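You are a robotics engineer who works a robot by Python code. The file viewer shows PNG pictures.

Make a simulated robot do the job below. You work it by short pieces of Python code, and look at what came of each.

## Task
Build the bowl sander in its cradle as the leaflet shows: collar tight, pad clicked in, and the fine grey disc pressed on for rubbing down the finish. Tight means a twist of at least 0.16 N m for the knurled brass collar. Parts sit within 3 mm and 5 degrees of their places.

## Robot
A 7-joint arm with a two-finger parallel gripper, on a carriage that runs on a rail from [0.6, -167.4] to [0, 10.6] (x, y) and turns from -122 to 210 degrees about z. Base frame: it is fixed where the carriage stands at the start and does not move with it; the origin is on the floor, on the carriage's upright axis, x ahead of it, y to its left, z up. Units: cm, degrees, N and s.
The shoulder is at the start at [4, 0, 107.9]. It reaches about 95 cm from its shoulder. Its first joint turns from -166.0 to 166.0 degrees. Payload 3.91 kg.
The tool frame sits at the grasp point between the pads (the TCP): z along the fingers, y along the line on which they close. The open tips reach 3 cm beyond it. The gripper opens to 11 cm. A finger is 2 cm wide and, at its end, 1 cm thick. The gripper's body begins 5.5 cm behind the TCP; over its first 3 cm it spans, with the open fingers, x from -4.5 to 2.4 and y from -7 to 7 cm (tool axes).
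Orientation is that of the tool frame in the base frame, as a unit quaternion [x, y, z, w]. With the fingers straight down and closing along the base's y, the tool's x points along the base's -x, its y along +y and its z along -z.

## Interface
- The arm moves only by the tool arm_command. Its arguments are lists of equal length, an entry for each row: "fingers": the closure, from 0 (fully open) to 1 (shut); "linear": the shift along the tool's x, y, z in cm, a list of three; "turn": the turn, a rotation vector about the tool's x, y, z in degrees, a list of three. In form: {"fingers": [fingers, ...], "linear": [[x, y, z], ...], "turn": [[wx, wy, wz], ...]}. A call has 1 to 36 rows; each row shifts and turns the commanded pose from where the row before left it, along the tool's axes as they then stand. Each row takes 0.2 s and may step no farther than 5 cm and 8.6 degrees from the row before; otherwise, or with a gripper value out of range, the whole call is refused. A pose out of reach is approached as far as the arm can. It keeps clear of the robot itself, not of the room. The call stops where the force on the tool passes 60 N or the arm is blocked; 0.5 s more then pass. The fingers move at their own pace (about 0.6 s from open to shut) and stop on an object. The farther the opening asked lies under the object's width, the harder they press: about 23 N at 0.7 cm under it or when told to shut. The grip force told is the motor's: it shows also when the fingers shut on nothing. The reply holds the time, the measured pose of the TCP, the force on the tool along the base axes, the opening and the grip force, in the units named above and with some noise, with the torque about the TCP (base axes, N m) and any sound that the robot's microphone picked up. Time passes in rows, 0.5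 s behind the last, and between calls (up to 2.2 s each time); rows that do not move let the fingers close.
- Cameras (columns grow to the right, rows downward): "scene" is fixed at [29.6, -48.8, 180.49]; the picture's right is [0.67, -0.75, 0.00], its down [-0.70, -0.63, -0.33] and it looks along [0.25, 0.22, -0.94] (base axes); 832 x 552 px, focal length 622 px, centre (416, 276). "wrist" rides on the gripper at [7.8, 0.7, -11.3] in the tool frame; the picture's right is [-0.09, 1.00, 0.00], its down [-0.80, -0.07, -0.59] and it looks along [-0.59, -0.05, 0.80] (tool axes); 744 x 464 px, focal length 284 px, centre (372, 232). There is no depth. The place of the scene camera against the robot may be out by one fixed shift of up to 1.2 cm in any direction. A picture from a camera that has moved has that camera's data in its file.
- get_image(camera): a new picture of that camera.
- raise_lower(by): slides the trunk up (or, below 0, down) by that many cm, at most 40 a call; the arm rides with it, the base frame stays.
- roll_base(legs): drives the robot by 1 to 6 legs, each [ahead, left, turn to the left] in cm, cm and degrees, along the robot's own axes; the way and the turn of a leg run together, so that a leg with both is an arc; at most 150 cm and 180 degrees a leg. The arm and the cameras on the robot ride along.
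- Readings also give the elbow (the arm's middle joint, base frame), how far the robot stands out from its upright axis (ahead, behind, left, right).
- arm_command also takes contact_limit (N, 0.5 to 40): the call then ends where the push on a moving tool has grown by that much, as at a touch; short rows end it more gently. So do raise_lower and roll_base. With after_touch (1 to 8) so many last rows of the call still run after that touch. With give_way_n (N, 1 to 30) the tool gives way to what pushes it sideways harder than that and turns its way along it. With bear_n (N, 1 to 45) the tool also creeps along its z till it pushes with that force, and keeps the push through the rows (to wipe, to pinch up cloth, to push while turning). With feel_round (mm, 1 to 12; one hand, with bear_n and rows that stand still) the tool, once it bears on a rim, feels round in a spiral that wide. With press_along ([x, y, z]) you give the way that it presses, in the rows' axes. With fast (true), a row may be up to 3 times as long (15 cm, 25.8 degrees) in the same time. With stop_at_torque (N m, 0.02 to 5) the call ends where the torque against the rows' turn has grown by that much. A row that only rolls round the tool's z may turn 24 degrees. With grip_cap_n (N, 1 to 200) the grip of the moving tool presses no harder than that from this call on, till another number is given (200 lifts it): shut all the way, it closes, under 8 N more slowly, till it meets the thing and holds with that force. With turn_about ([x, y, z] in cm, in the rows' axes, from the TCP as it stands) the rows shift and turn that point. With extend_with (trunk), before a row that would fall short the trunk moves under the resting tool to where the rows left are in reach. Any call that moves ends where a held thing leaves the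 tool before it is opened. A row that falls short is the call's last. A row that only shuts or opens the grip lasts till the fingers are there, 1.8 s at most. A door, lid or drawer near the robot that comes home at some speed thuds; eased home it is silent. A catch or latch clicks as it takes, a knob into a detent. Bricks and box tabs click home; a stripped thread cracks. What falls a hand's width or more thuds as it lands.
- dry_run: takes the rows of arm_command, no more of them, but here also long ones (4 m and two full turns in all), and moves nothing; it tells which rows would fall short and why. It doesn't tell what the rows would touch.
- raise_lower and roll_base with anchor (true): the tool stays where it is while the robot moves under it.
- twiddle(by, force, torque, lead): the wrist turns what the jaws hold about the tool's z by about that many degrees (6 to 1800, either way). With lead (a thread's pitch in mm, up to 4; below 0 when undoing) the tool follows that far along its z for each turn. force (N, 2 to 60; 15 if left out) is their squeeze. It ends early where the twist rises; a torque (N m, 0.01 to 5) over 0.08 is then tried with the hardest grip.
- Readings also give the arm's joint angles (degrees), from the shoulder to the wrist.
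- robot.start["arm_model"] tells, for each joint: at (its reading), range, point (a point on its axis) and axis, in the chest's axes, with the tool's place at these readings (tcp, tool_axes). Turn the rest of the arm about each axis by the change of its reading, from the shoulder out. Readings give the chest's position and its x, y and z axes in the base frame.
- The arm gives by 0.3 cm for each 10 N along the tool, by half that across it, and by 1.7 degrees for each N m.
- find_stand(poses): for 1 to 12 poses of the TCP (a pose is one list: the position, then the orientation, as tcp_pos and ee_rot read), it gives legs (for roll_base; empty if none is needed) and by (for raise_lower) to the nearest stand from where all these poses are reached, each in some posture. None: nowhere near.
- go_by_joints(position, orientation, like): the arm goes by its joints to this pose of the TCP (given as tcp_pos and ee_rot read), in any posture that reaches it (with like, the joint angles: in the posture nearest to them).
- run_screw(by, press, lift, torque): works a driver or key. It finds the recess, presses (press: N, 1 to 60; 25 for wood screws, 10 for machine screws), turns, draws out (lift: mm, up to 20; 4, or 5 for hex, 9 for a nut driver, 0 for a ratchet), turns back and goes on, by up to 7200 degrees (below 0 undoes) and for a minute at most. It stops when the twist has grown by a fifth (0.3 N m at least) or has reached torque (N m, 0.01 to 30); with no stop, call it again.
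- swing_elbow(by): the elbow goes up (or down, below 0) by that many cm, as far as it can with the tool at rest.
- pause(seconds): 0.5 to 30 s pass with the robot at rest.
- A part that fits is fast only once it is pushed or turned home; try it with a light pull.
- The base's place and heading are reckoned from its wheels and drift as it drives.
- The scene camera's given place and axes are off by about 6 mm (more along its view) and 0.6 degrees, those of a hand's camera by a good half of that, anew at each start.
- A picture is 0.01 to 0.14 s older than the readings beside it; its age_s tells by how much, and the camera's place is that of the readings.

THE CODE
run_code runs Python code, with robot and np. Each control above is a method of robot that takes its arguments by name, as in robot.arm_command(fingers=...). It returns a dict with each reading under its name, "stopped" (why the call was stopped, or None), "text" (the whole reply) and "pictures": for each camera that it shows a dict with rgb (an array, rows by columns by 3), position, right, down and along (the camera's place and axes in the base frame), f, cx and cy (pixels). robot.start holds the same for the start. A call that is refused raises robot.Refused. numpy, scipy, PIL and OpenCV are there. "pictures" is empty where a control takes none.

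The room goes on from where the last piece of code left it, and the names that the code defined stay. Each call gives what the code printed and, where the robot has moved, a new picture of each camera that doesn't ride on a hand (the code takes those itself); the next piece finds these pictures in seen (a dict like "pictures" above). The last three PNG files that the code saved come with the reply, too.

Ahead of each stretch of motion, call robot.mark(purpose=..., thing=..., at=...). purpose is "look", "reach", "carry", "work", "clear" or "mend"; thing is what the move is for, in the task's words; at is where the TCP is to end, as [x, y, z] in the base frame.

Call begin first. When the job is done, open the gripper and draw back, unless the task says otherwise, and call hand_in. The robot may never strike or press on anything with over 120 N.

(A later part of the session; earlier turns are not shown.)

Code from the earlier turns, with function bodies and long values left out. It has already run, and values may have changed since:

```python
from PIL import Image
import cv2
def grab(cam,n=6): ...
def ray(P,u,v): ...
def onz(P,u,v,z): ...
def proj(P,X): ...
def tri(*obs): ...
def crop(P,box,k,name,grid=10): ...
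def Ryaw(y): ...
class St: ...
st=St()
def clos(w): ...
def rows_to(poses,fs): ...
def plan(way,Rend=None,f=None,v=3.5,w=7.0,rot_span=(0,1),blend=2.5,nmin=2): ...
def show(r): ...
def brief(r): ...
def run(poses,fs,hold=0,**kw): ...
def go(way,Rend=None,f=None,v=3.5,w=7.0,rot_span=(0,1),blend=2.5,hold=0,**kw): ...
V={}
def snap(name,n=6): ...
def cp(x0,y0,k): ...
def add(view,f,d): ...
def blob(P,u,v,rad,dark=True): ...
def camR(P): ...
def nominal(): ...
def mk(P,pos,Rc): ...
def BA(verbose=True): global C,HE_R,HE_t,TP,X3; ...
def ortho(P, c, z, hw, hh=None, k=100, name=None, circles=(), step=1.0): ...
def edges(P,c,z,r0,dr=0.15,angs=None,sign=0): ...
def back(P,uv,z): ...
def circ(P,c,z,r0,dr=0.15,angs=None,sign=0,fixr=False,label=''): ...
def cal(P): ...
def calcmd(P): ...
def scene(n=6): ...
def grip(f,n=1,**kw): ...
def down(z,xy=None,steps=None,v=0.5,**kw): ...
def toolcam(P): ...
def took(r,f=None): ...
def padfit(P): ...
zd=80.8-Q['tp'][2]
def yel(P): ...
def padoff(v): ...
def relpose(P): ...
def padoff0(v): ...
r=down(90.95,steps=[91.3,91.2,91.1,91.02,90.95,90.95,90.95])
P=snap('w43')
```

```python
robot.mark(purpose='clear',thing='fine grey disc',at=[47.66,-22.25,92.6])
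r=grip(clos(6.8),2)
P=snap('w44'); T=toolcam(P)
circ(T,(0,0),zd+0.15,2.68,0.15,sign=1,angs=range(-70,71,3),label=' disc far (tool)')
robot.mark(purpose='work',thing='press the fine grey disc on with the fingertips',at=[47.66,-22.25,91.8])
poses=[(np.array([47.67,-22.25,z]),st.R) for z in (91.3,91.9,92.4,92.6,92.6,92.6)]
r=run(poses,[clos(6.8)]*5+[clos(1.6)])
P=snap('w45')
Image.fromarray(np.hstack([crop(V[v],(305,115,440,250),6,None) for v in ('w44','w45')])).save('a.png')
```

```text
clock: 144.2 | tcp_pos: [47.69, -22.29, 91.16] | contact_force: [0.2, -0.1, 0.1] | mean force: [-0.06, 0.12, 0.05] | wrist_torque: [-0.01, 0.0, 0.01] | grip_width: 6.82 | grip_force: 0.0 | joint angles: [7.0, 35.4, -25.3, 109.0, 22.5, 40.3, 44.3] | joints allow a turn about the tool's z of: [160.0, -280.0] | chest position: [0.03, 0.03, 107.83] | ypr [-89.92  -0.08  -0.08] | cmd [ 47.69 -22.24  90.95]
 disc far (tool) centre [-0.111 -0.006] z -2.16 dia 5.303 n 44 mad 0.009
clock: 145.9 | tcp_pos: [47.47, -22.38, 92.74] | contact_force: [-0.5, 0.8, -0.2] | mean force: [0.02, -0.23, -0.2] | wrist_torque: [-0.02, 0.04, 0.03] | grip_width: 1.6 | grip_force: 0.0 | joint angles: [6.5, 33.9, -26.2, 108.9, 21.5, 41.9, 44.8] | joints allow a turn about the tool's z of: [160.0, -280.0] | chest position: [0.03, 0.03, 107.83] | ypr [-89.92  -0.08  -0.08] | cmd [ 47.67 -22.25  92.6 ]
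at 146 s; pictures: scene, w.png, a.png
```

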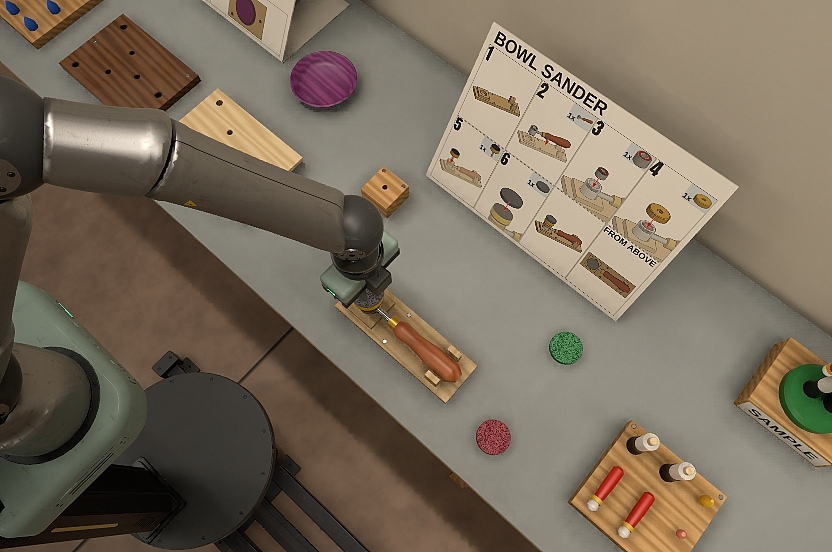

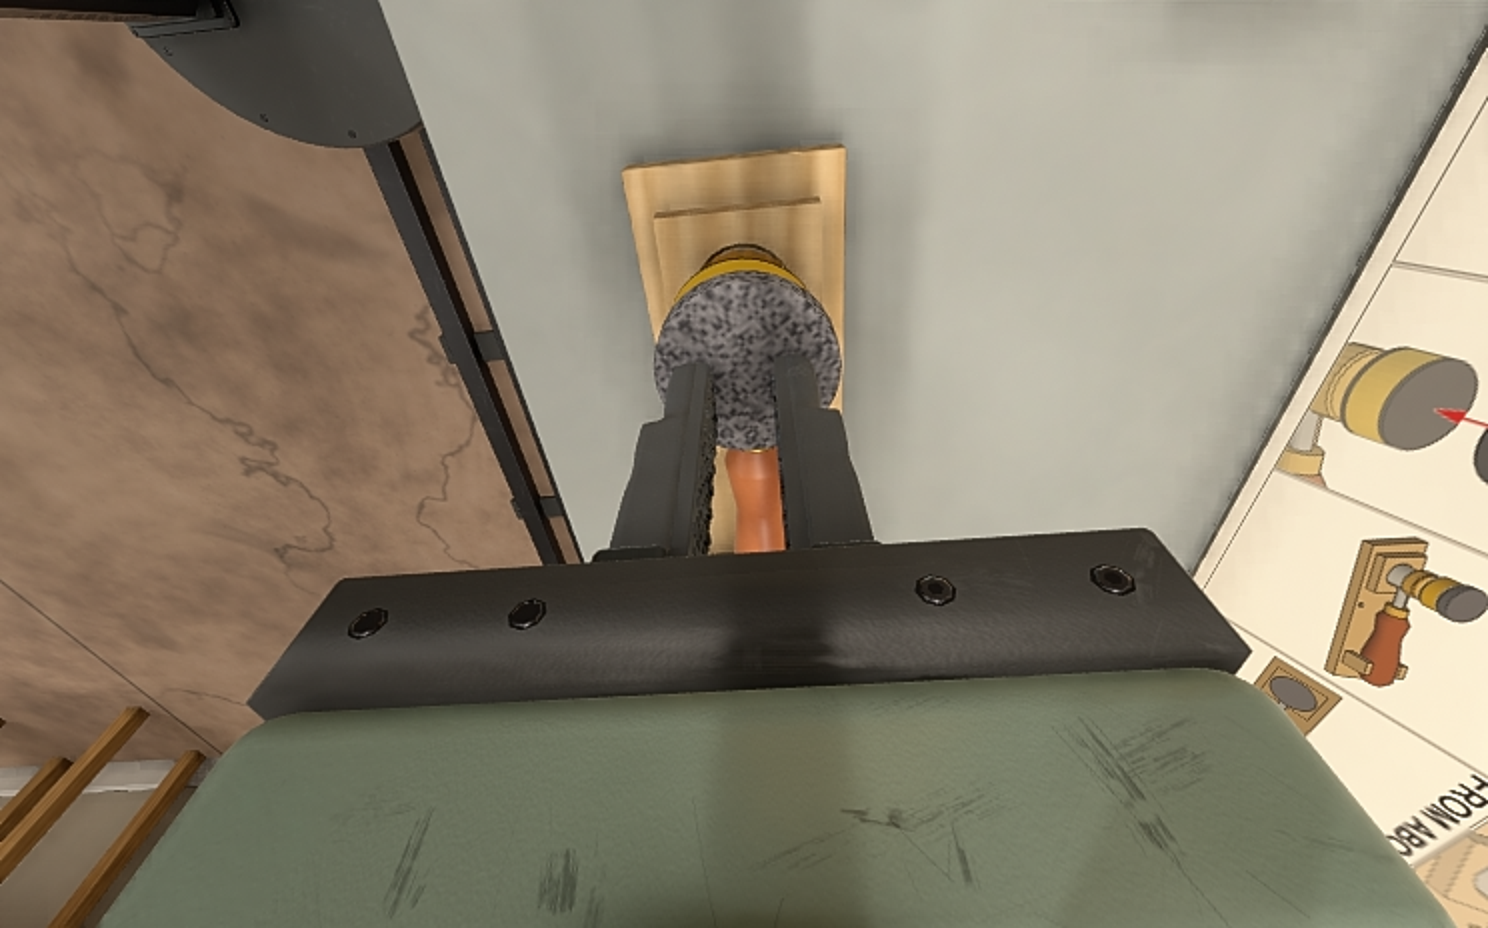

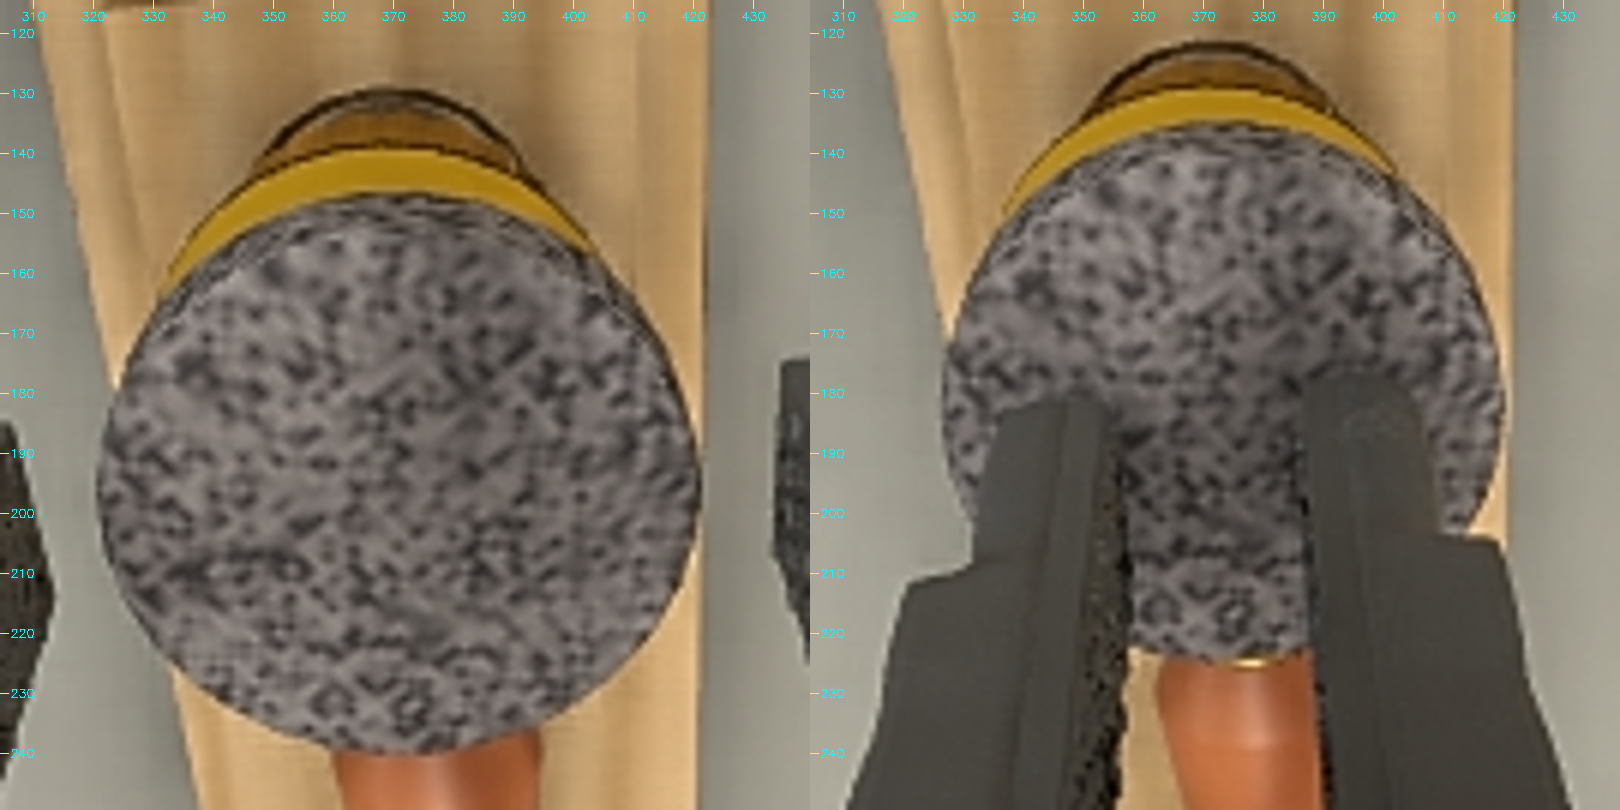

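```python
r=down(90.75,steps=[92.3,92.05,91.85,91.6,91.3,91.0,90.75]+[90.75]*7)
P=snap('w46')
Image.fromarray(np.hstack([crop(V[v],(305,115,440,250),6,None) for v in ('w45','w46')])).save('a.png')
```

```text
clock: 148.8 | tcp_pos: [47.64, -22.33, 91.96] | contact_force: [-3.2, 3.1, 31.7] | mean force: [-3.11, 2.49, 31.46] | wrist_torque: [0.15, 0.25, 0.0] | grip_width: 1.6 | grip_force: 0.1 | joint angles: [6.8, 34.7, -25.8, 108.6, 22.0, 41.6, 44.6] | joints allow a turn about the tool's z of: [160.0, -280.0] | chest position: [-0.12, 0.09, 107.84] | ypr [-89.92  -0.08  -0.08] | cmd [ 47.67 -22.25  90.75]
at 149 s; pictures: scene, w.png, a.png
```

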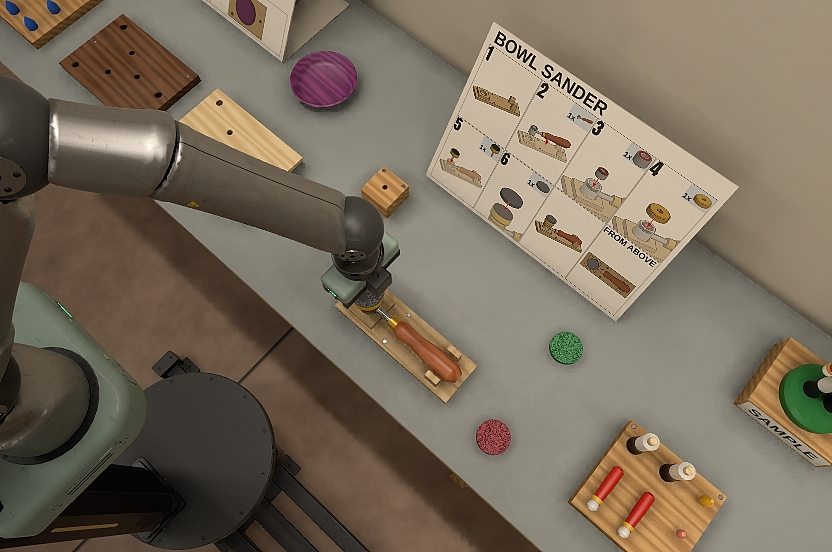

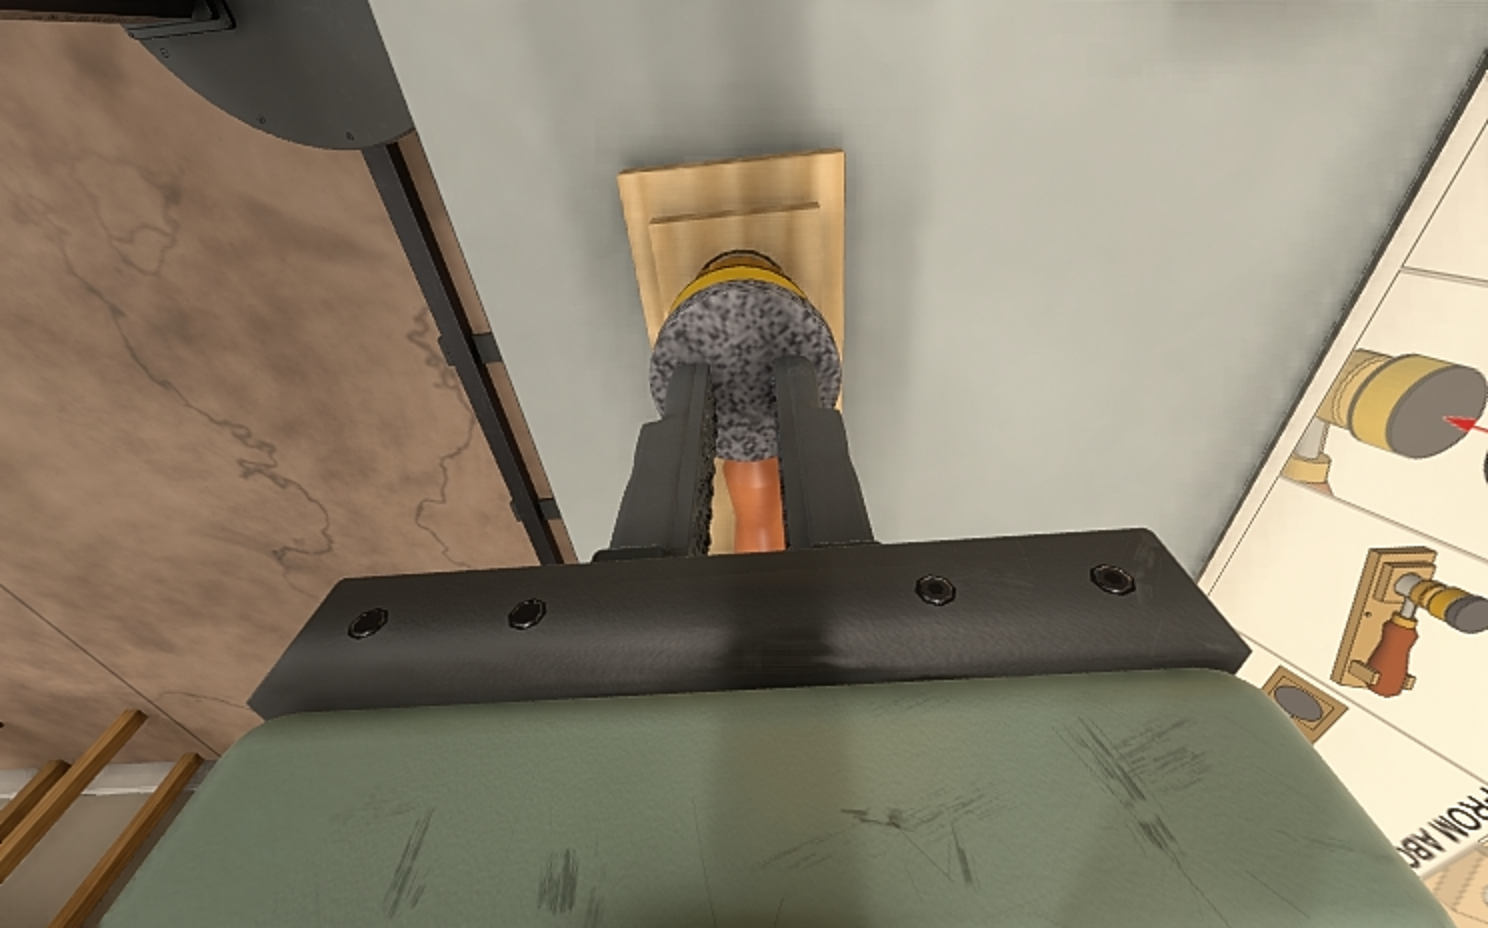

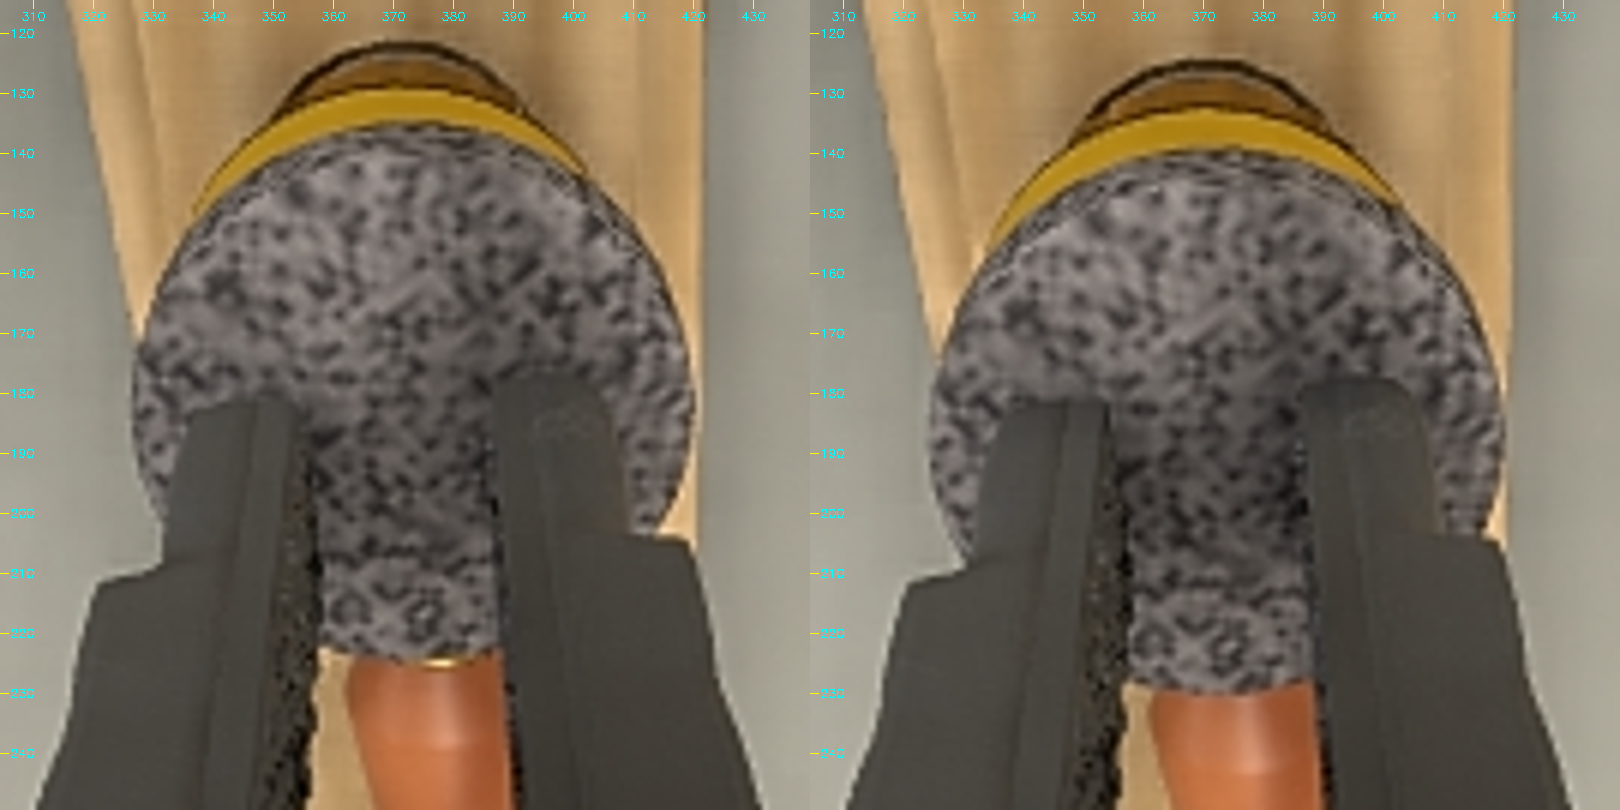

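```python
robot.mark(purpose='work',thing='check the fine grey disc with a light pull',at=[47.7,-22.24,91.3])
seq=[(91.3,1.6),(91.8,1.6),(92.2,1.6),(92.5,1.6),(92.6,1.6),(92.6,6.8),(92.6,6.8),(92.3,6.8),(91.9,6.8),(91.5,6.8),(91.25,6.8),(91.1,6.8),(91.1,6.8)]
poses=[(np.array([47.67,-22.25,z] if i<4 else [47.71,-22.235,z]),st.R) for i,(z,w) in enumerate(seq)]
r=run(poses,[clos(w) for z,w in seq])
def both(v):
    T=toolcam(V[v]); a=circ(T,(-0.1,-0.05),-4.82,2.5,0.15,sign=-1,angs=range(122,239,2),fixr=True,label=v+' pad bottom')
    b=circ(T,(0,0),zd,2.69,0.18,sign=1,angs=range(-70,71,3),label=v+' disc far')
    c=circ(yel(T),b[:2],-3.15,2.68,0.15,sign=1,angs=range(138,223,2),fixr=True,label=v+' disc bottom near')
    print('   pad minus disc, base x,y:',round(a[1]-0.012-b[1],3),round(-(a[0]+0.07-c[0]),3))
P=snap('w47'); both('w43'); both('w44'); both('w47')
Image.fromarray(np.hstack([crop(V[v],(305,115,440,250),6,None) for v in ('w44','w47')])).save('a.png')
```

```text
clock: 152.0 | tcp_pos: [47.66, -22.26, 91.07] | contact_force: [-0.2, -0.5, 1.3] | wrist_torque: [0.0, -0.01, 0.05] | grip_width: 6.83 | grip_force: 0.2 | joint angles: [7.1, 35.5, -25.2, 109.1, 22.5, 40.2, 44.3] | joints allow a turn about the tool's z of: [160.0, -280.0] | chest position: [0.02, 0.09, 107.86] | ypr [-89.92  -0.    -0.16] | cmd [ 47.71 -22.24  91.1 ]
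w43 pad bottom centre [-0.055 -0.088] z -4.82 dia 5.000 n 55 mad 0.010
w43 disc far centre [-0.05  -0.002] z -2.31 dia 5.397 n 46 mad 0.009
w43 disc bottom near centre [-0.024 -0.013] z -3.15 dia 5.360 n 43 mad 0.021
   pad minus disc, base x,y: -0.098 -0.038
w44 pad bottom centre [-0.051 -0.103] z -4.82 dia 5.000 n 55 mad 0.011
w44 disc far centre [-0.047 -0.013] z -2.31 dia 5.400 n 46 mad 0.009
w44 disc bottom near centre [-0.02  -0.019] z -3.15 dia 5.360 n 43 mad 0.021
   pad minus disc, base x,y: -0.101 -0.039
w47 pad bottom centre [-0.001 -0.029] z -4.82 dia 5.000 n 55 mad 0.011
w47 disc far centre [0.061 0.047] z -2.31 dia 5.428 n 46 mad 0.007
w47 disc bottom near centre [0.03  0.038] z -3.15 dia 5.360 n 43 mad 0.023
   pad minus disc, base x,y: -0.088 -0.038
at 152 s; pictures: scene, w.png, a.png
```

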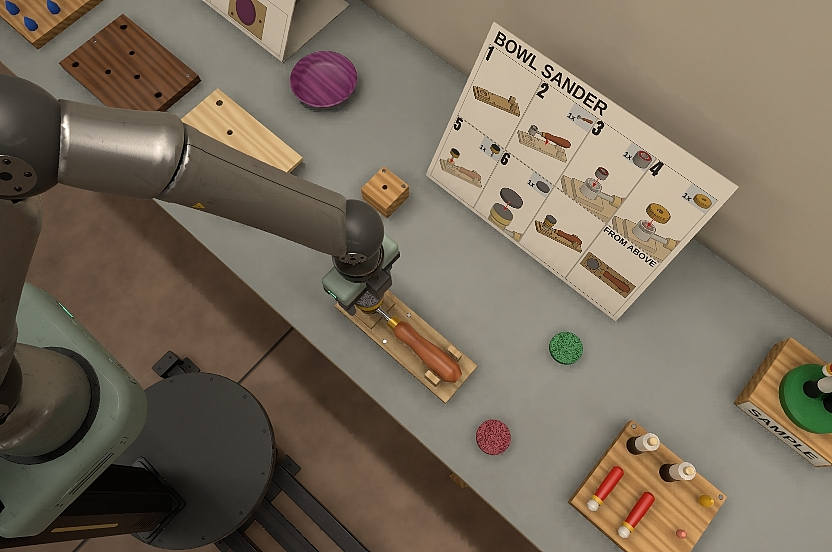

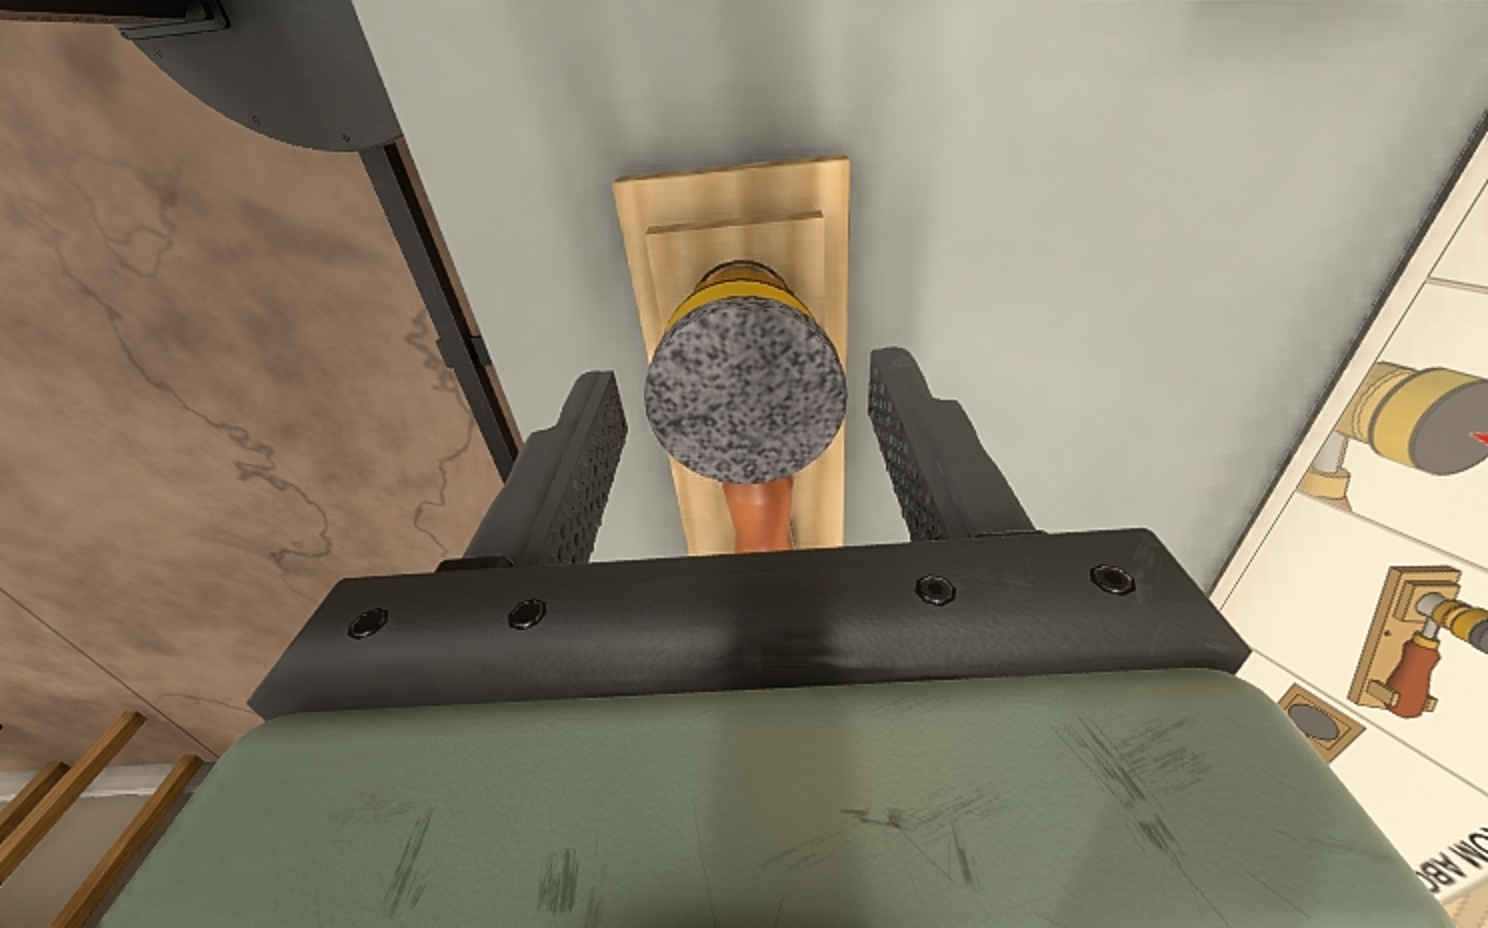

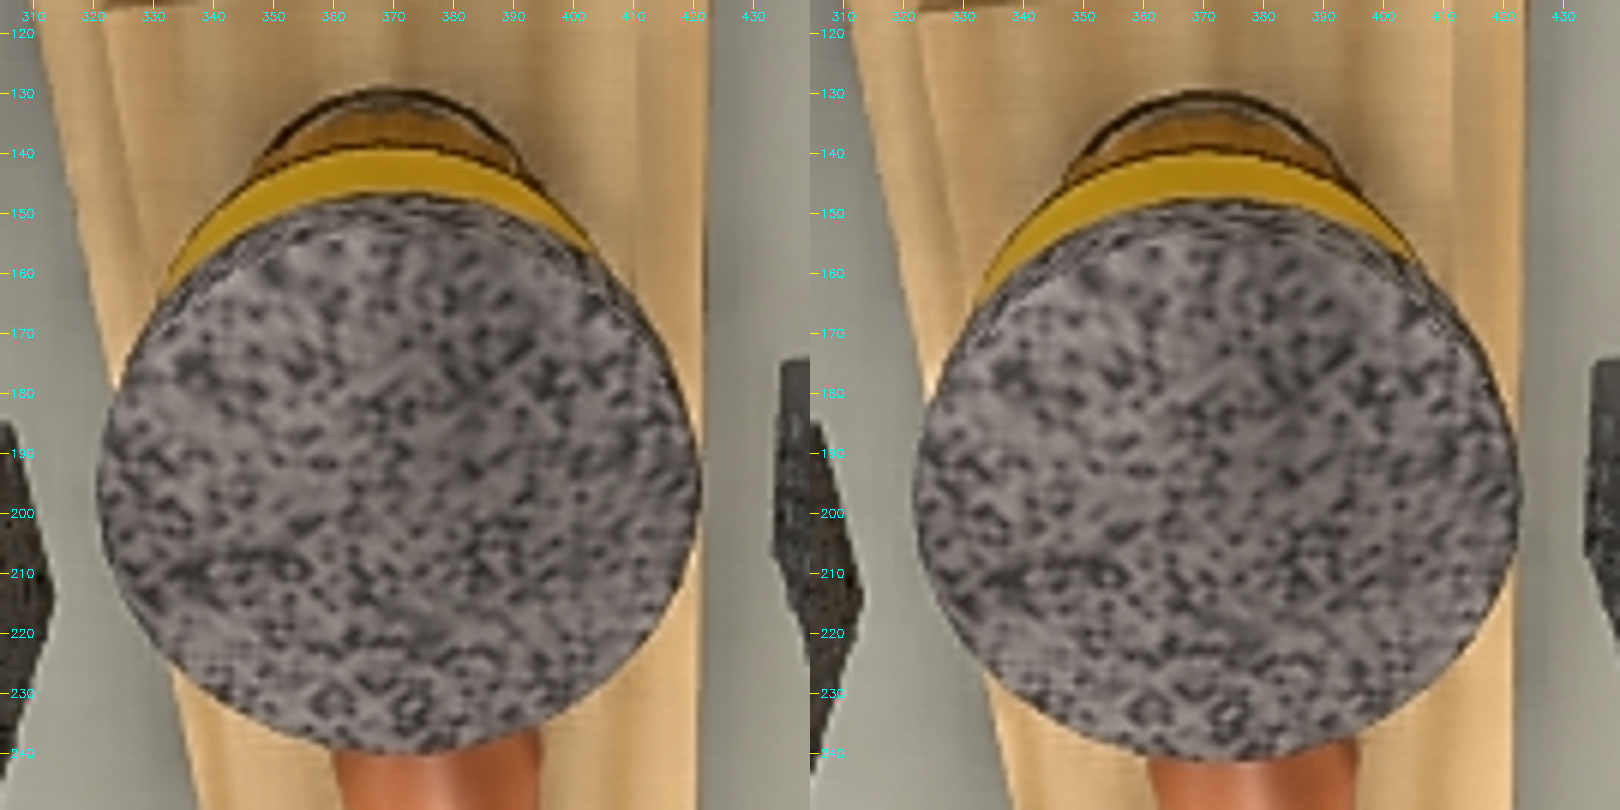

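```python
r=run([(st.p.copy(),st.R)]*7,[clos(6.3),clos(5.8),1.0,1.0,1.0,1.0,1.0],grip_cap_n=12)
P=snap('w48'); both('w48')
r=down(91.6,steps=list(np.linspace(91.14,91.6,13)),contact_limit=1.0)
P=snap('w49'); both('w49')
Image.fromarray(np.hstack([crop(V[v],(305,115,440,250),6,None) for v in ('w48','w49')])).save('a.png')
```

```text
clock: 154.2 | tcp_pos: [47.68, -22.26, 91.09] | contact_force: [0.4, -0.8, 0.4] | mean force: [0.19, -0.25, -0.04] | wrist_torque: [0.01, 0.01, 0.02] | grip_width: 5.2 | grip_force: 10.9 | joint angles: [7.1, 35.5, -25.2, 109.1, 22.5, 40.2, 44.3] | joints allow a turn about the tool's z of: [160.0, -280.0] | chest position: [0.03, 0.09, 107.86] | ypr [-89.92  -0.    -0.16] | cmd [ 47.71 -22.24  91.1 ]
w48 pad bottom centre [-0.002 -0.083] z -4.82 dia 5.000 n 56 mad 0.010
w48 disc far centre [0.064 0.002] z -2.31 dia 5.402 n 46 mad 0.011
w48 disc bottom near centre [ 0.031 -0.015] z -3.15 dia 5.360 n 43 mad 0.022
   pad minus disc, base x,y: -0.097 -0.037
clock: 155.3 | tcp_pos: [47.71, -22.27, 91.11] | contact_force: [-0.6, -0.2, 0.1] | wrist_torque: [-0.02, -0.01, 0.0] | grip_width: 5.2 | grip_force: 11.1 | joint angles: [7.1, 35.5, -25.2, 109.0, 22.5, 40.3, 44.3] | joints allow a turn about the tool's z of: [160.0, -280.0] | chest position: [0.02, 0.09, 107.86] | stopped in row 3: the force on the tool changed by as much as was asked; the commanded pose now lies on the row's line, as far along as the tool got | ypr [-89.92  -0.08  -0.08] | cmd [ 47.71 -22.27  91.11]
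w49 pad bottom centre [-0.002 -0.065] z -4.82 dia 5.000 n 55 mad 0.010
w49 disc far centre [0.064 0.001] z -2.31 dia 5.403 n 46 mad 0.012
w49 disc bottom near centre [ 0.031 -0.013] z -3.15 dia 5.360 n 43 mad 0.022
   pad minus disc, base x,y: -0.078 -0.037
at 155 s; pictures: scene, w.png, a.png
```

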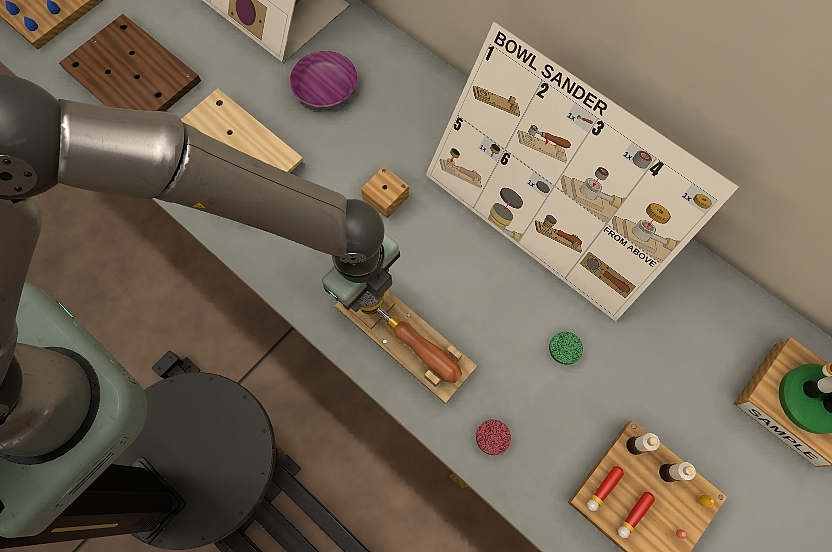

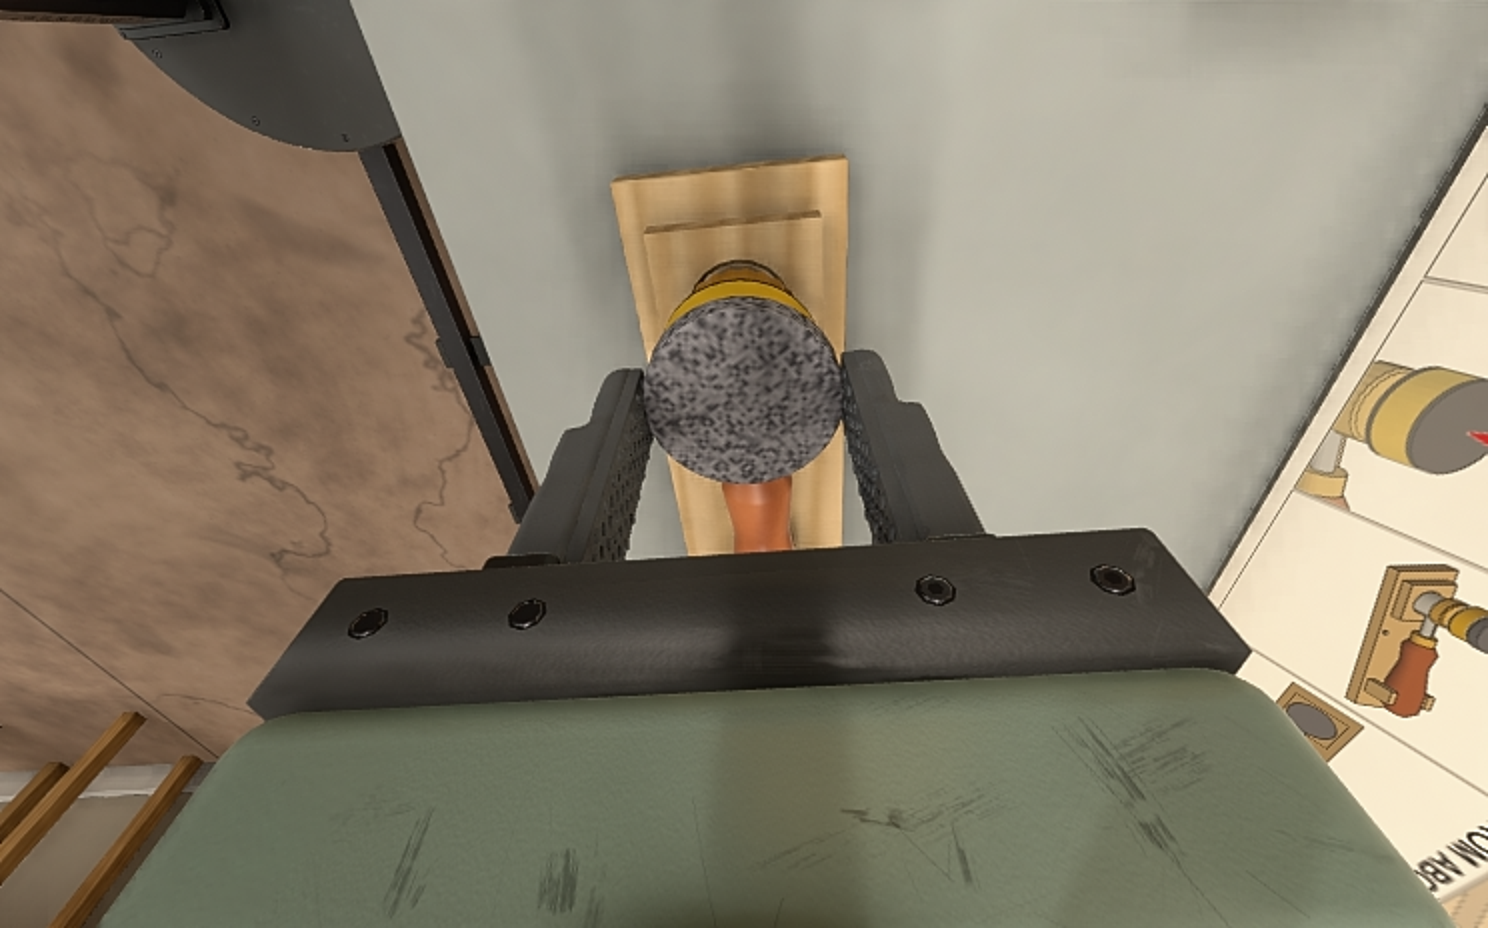

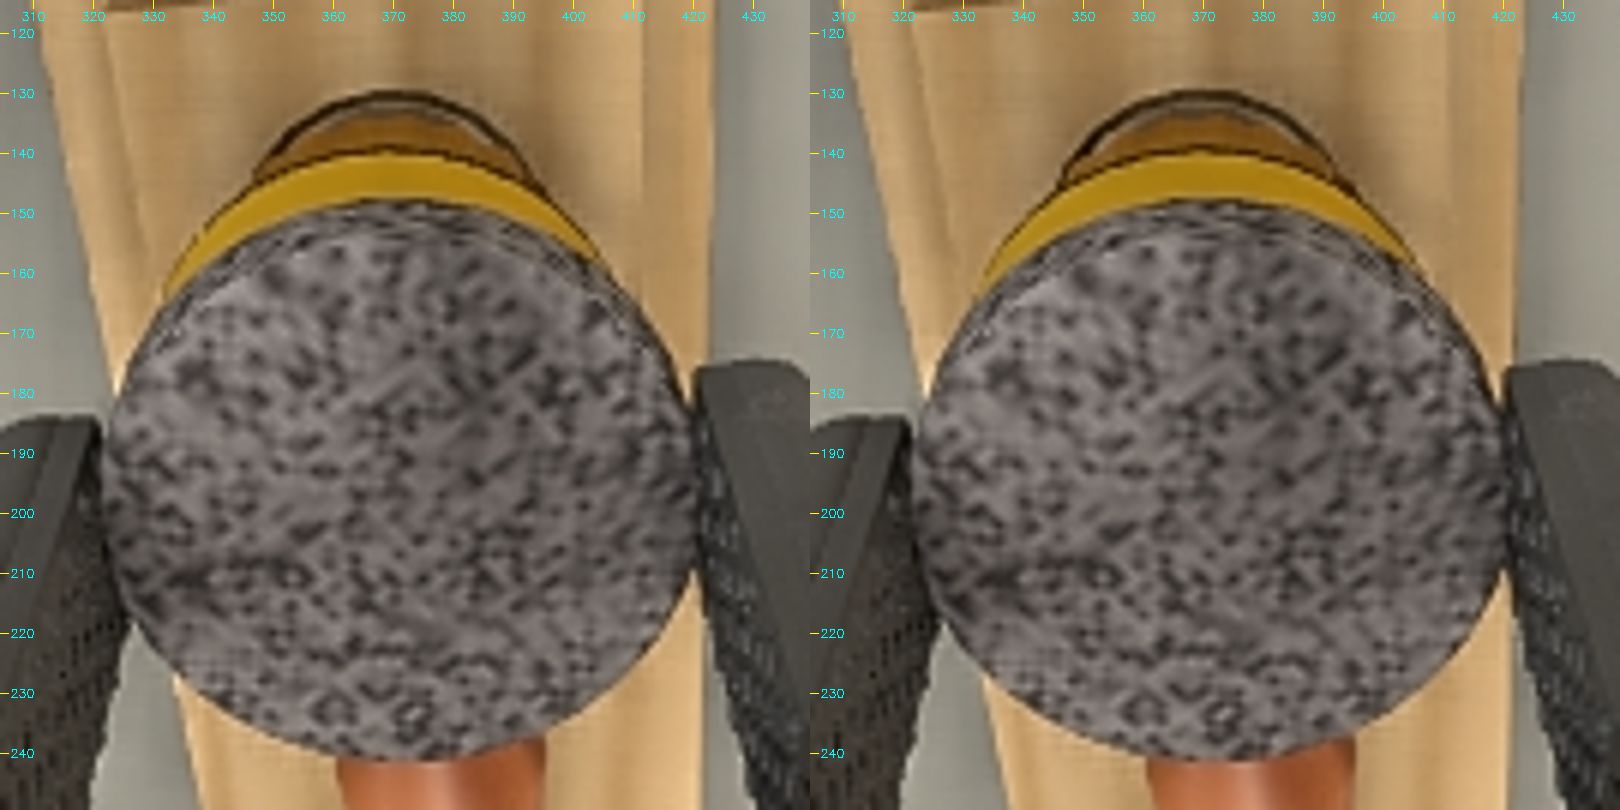

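```python
st.p=np.array([47.71,-22.235,91.13]); st.R=Ryaw(-90)
r=down(91.55,steps=list(np.linspace(91.17,91.55,11)),contact_limit=2.0)
P=snap('w50'); both('w50')
Image.fromarray(np.hstack([crop(V[v],(305,115,440,250),6,None) for v in ('w49','w50')])).save('a.png')
```

```text
clock: 158.0 | tcp_pos: [47.56, -22.42, 91.58] | contact_force: [0.1, -0.8, 0.0] | wrist_torque: [0.01, 0.02, 0.03] | grip_width: 5.2 | grip_force: 10.7 | joint angles: [7.0, 34.9, -25.5, 109.0, 22.1, 40.9, 44.5] | joints allow a turn about the tool's z of: [160.0, -280.0] | chest position: [0.02, 0.09, 107.86] | ypr [-89.92  -0.08  -0.08] | cmd [ 47.71 -22.24  91.55]
w50 pad bottom centre [-0.239 -0.004] z -4.82 dia 5.000 n 58 mad 0.020
w50 disc far centre [0.059 0.001] z -2.31 dia 5.409 n 47 mad 0.009
w50 disc bottom near centre [-0.016  0.   ] z -3.15 dia 5.360 n 43 mad 0.007
   pad minus disc, base x,y: -0.017 0.154
at 158 s; pictures: scene, w.png, a.png
```

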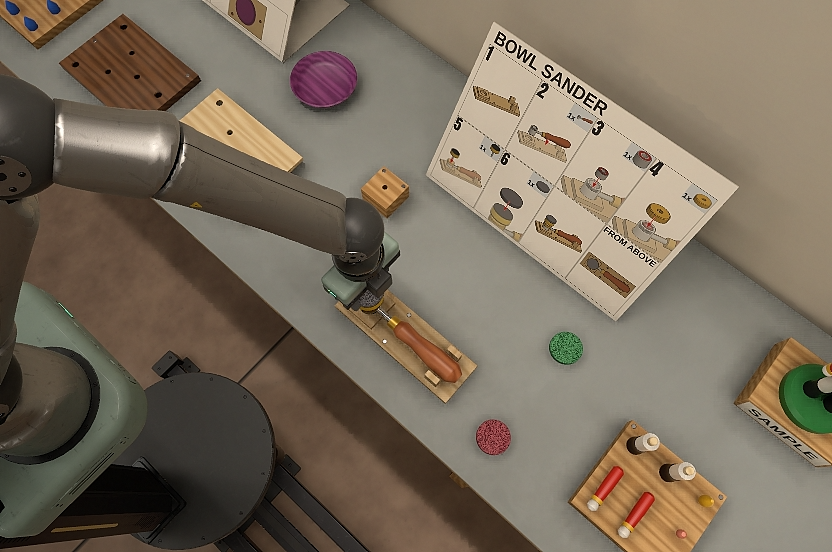

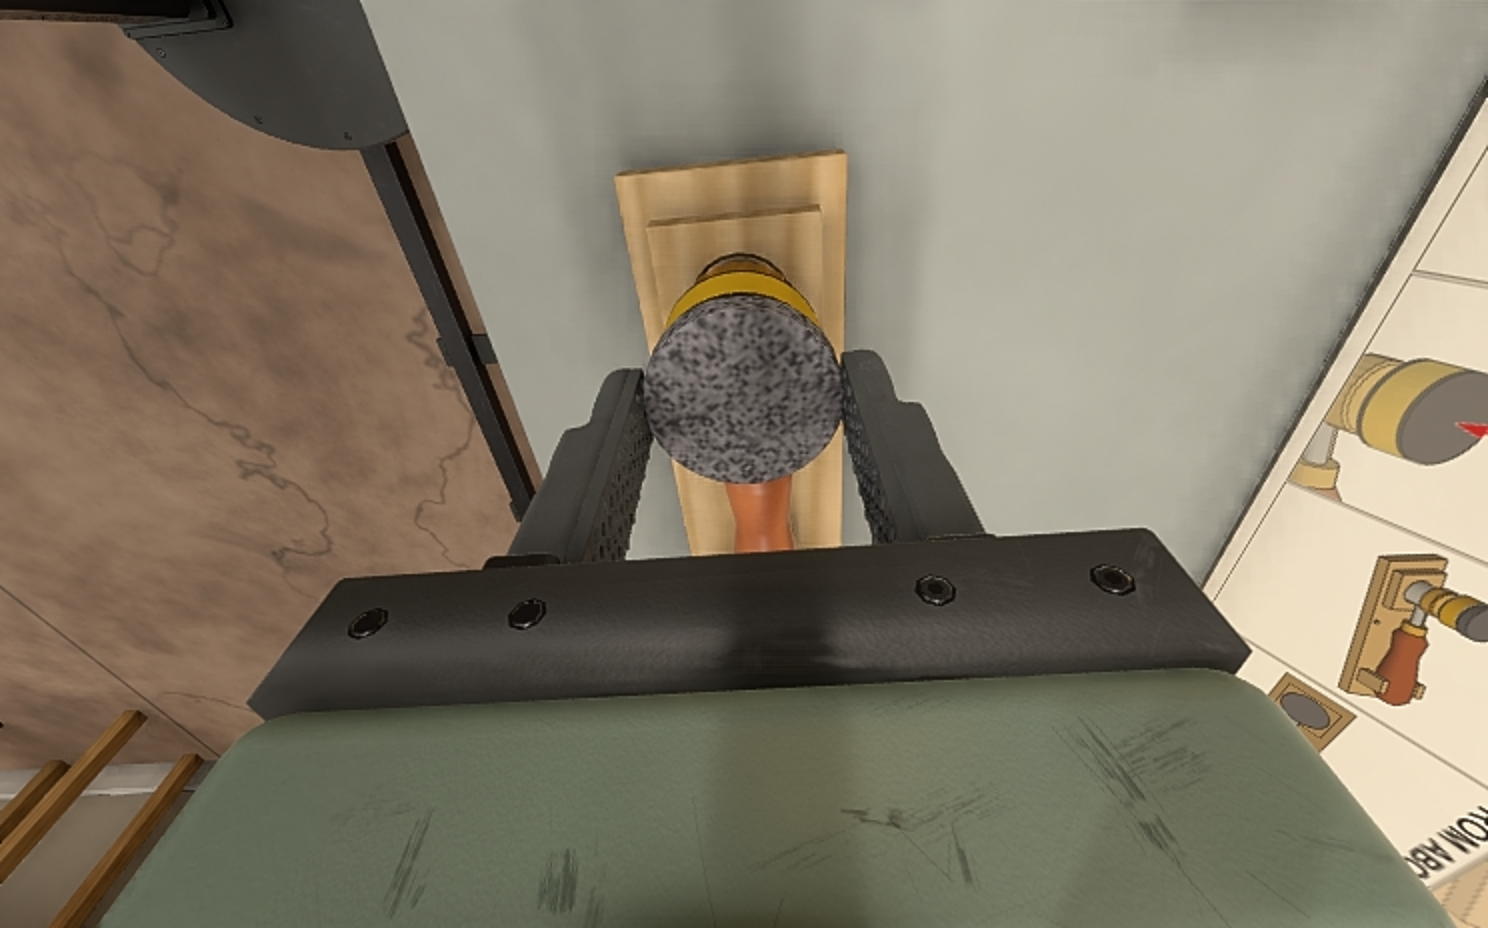

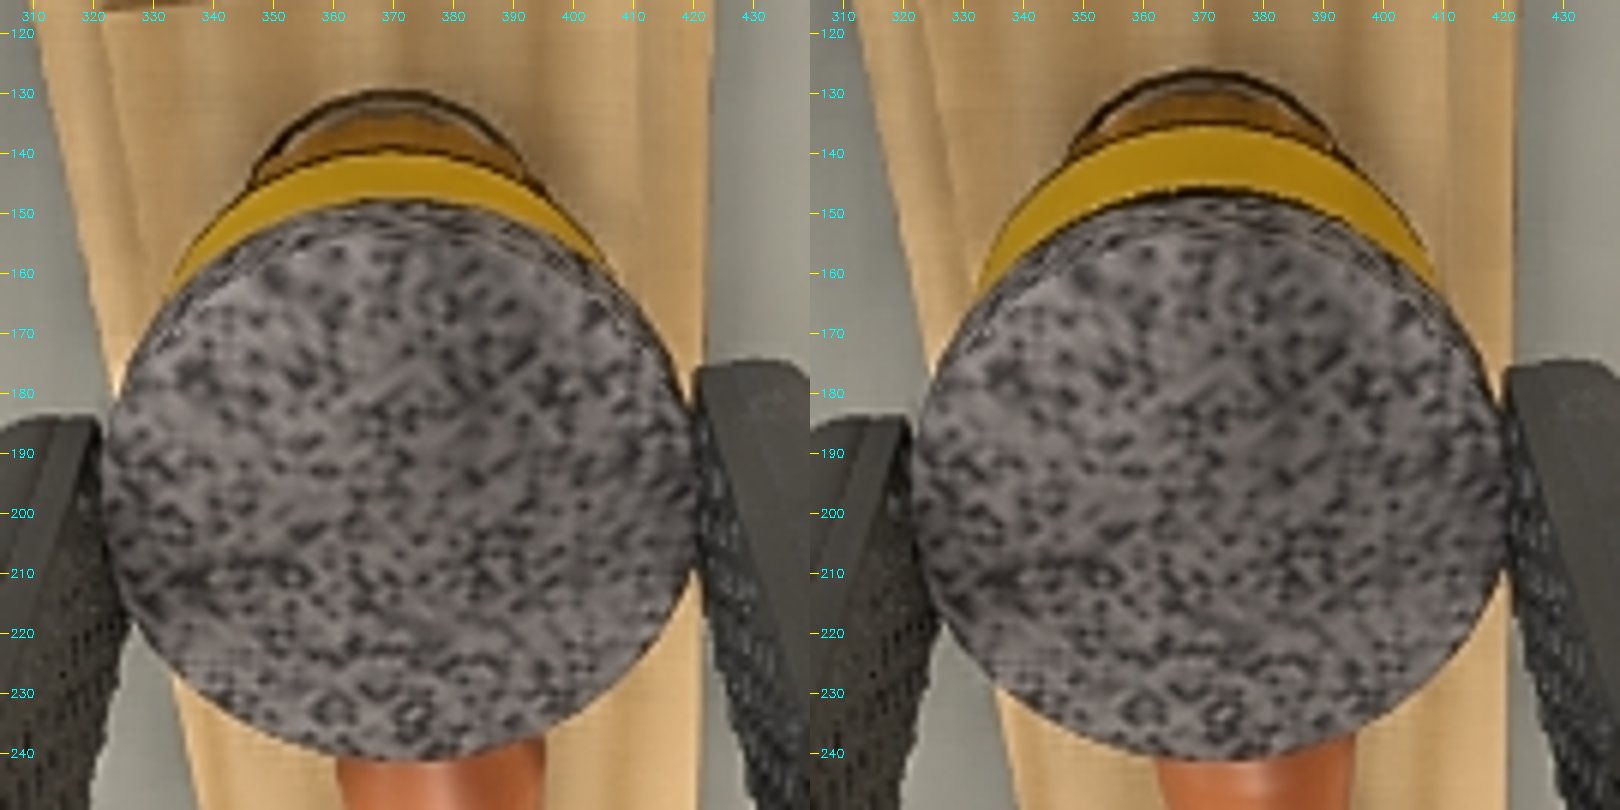

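```python
def shift(a,b,box):
    x0,y0,x1,y1=box
    A=cv2.cvtColor(V[a]['rgb'],cv2.COLOR_RGB2GRAY).astype(np.float32); B=cv2.cvtColor(V[b]['rgb'],cv2.COLOR_RGB2GRAY).astype(np.float32)
    W=np.float32([[1,0,x0],[0,1,y0]])
    c,W=cv2.findTransformECC(A[y0:y1,x0:x1],B,W,cv2.MOTION_TRANSLATION,(3,100,1e-6),None,3); return (W[:,2]-[x0,y0]).round(2)
boxes=dict(cradle=(298,70,432,120),disc=(345,165,395,230),padL=(336,143,350,152),padR=(388,139,402,149),handle=(357,246,402,270),leaflet=(665,175,740,240))
for a,b in [('w34','w35'),('w38','p0'),('p0','p1'),('p1','p2'),('w41','w42'),('w41','q'),('q','q0'),('w43','w44'),('w47','w48'),('w48','w49'),('w49','w50')]:
    out={}
    for k,bx in boxes.items():
        try: out[k]=shift(a,b,bx).tolist()
        except Exception as e: out[k]=None
    print(a,b,out)
```

```text
w34 w35 {'cradle': [-0.17, -0.01], 'disc': [0.02, -0.0], 'padL': [0.14, -0.18], 'padR': [0.03, -0.01], 'handle': [-0.1, 0.19], 'leaflet': [-1.47, -0.97]}
w38 p0 {'cradle': [0.11, -0.05], 'disc': [0.03, -0.01], 'padL': [0.94, -0.78], 'padR': [0.01, -0.02], 'handle': [0.11, -0.19], 'leaflet': [-0.68, -0.51]}
p0 p1 {'cradle': [1.68, 1.89], 'disc': [-0.0, -0.0], 'padL': None, 'padR': [1.34, 1.46], 'handle': [1.02, 0.88], 'leaflet': [1.47, 2.03]}
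p1 p2 {'cradle': [-0.19, -0.02], 'disc': [-0.02, -0.01], 'padL': [0.15, -0.44], 'padR': [-0.22, -0.1], 'handle': [-0.15, -0.04], 'leaflet': [-0.14, -0.09]}
w41 w42 {'cradle': [-0.57, 0.04], 'disc': [0.02, 0.13], 'padL': [0.1, -0.3], 'padR': [-0.57, -0.2], 'handle': [-0.3, 0.25], 'leaflet': [-1.05, -0.23]}
w41 q {'cradle': [-0.09, -0.0], 'disc': [0.05, 0.14], 'padL': [0.54, -0.41], 'padR': [-0.05, -0.24], 'handle': [0.03, -0.66], 'leaflet': [-1.95, -0.91]}
q q0 {'cradle': [0.03, 0.02], 'disc': [-0.0, -0.01], 'padL': [0.26, -0.33], 'padR': [0.02, -0.01], 'handle': [-0.0, -0.09], 'leaflet': [-0.15, -0.04]}
w43 w44 {'cradle': [0.19, 0.03], 'disc': [-0.32, 0.09], 'padL': [0.21, -0.33], 'padR': [0.27, 0.24], 'handle': [0.02, 0.07], 'leaflet': [-0.04, 0.14]}
w47 w48 {'cradle': [-0.53, 0.04], 'disc': [-1.09, 0.04], 'padL': [0.08, -0.7], 'padR': [-0.56, 0.18], 'handle': [-0.26, 0.07], 'leaflet': [-0.6, -0.15]}
w48 w49 {'cradle': [-0.43, -0.25], 'disc': [-0.02, -0.02], 'padL': [-0.65, 0.7], 'padR': [-0.4, -0.52], 'handle': [-0.08, -0.01], 'leaflet': [-0.61, -0.29]}
w49 w50 {'cradle': [0.42, -2.8], 'disc': [-0.01, -0.02], 'padL': [1.79, -4.93], 'padR': [-0.42, -4.66], 'handle': [0.29, -4.02], 'leaflet': [-4.4, -4.23]}
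at 158 s; pictures: none, as the robot has not moved
```

```python
robot.mark(purpose='work',thing='press the fine grey disc home again',at=[47.68,-22.24,91.1])
xy=np.array([47.675,-22.235])
zs=(91.9,92.4,92.8,92.8,92.4,92.0,91.7,91.5,91.37,91.27,91.2,91.1,91.0,90.92,90.86,90.86,90.86)
r=run([(np.r_[xy,z],st.R) for z in zs],[1.0]*len(zs),grip_cap_n=200)
P=snap('w51'); both('w51')
Image.fromarray(np.hstack([crop(V[v],(305,115,440,250),6,None) for v in ('w48','w51')])).save('a.png')
```

```text
clock: 161.4 | tcp_pos: [47.57, -22.37, 91.15] | contact_force: [1.1, -1.1, 5.9] | mean force: [1.1, -1.27, 5.27] | wrist_torque: [-0.02, 0.02, 0.01] | grip_width: 5.19 | grip_force: 22.1 | joint angles: [7.3, 35.5, -25.2, 109.2, 22.5, 40.0, 44.1] | joints allow a turn about the tool's z of: [160.0, -280.0] | chest position: [0.01, 0.09, 107.86] | ypr [-89.84  -0.24  -0.08] | cmd [ 47.68 -22.24  90.86]
w51 pad bottom centre [-0.149  0.025] z -4.82 dia 5.000 n 58 mad 0.011
w51 disc far centre [0.061 0.001] z -2.31 dia 5.408 n 46 mad 0.010
w51 disc bottom near centre [ 0.033 -0.015] z -3.15 dia 5.360 n 43 mad 0.021
   pad minus disc, base x,y: 0.011 0.112
at 161 s; pictures: scene, w.png, a.png
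```

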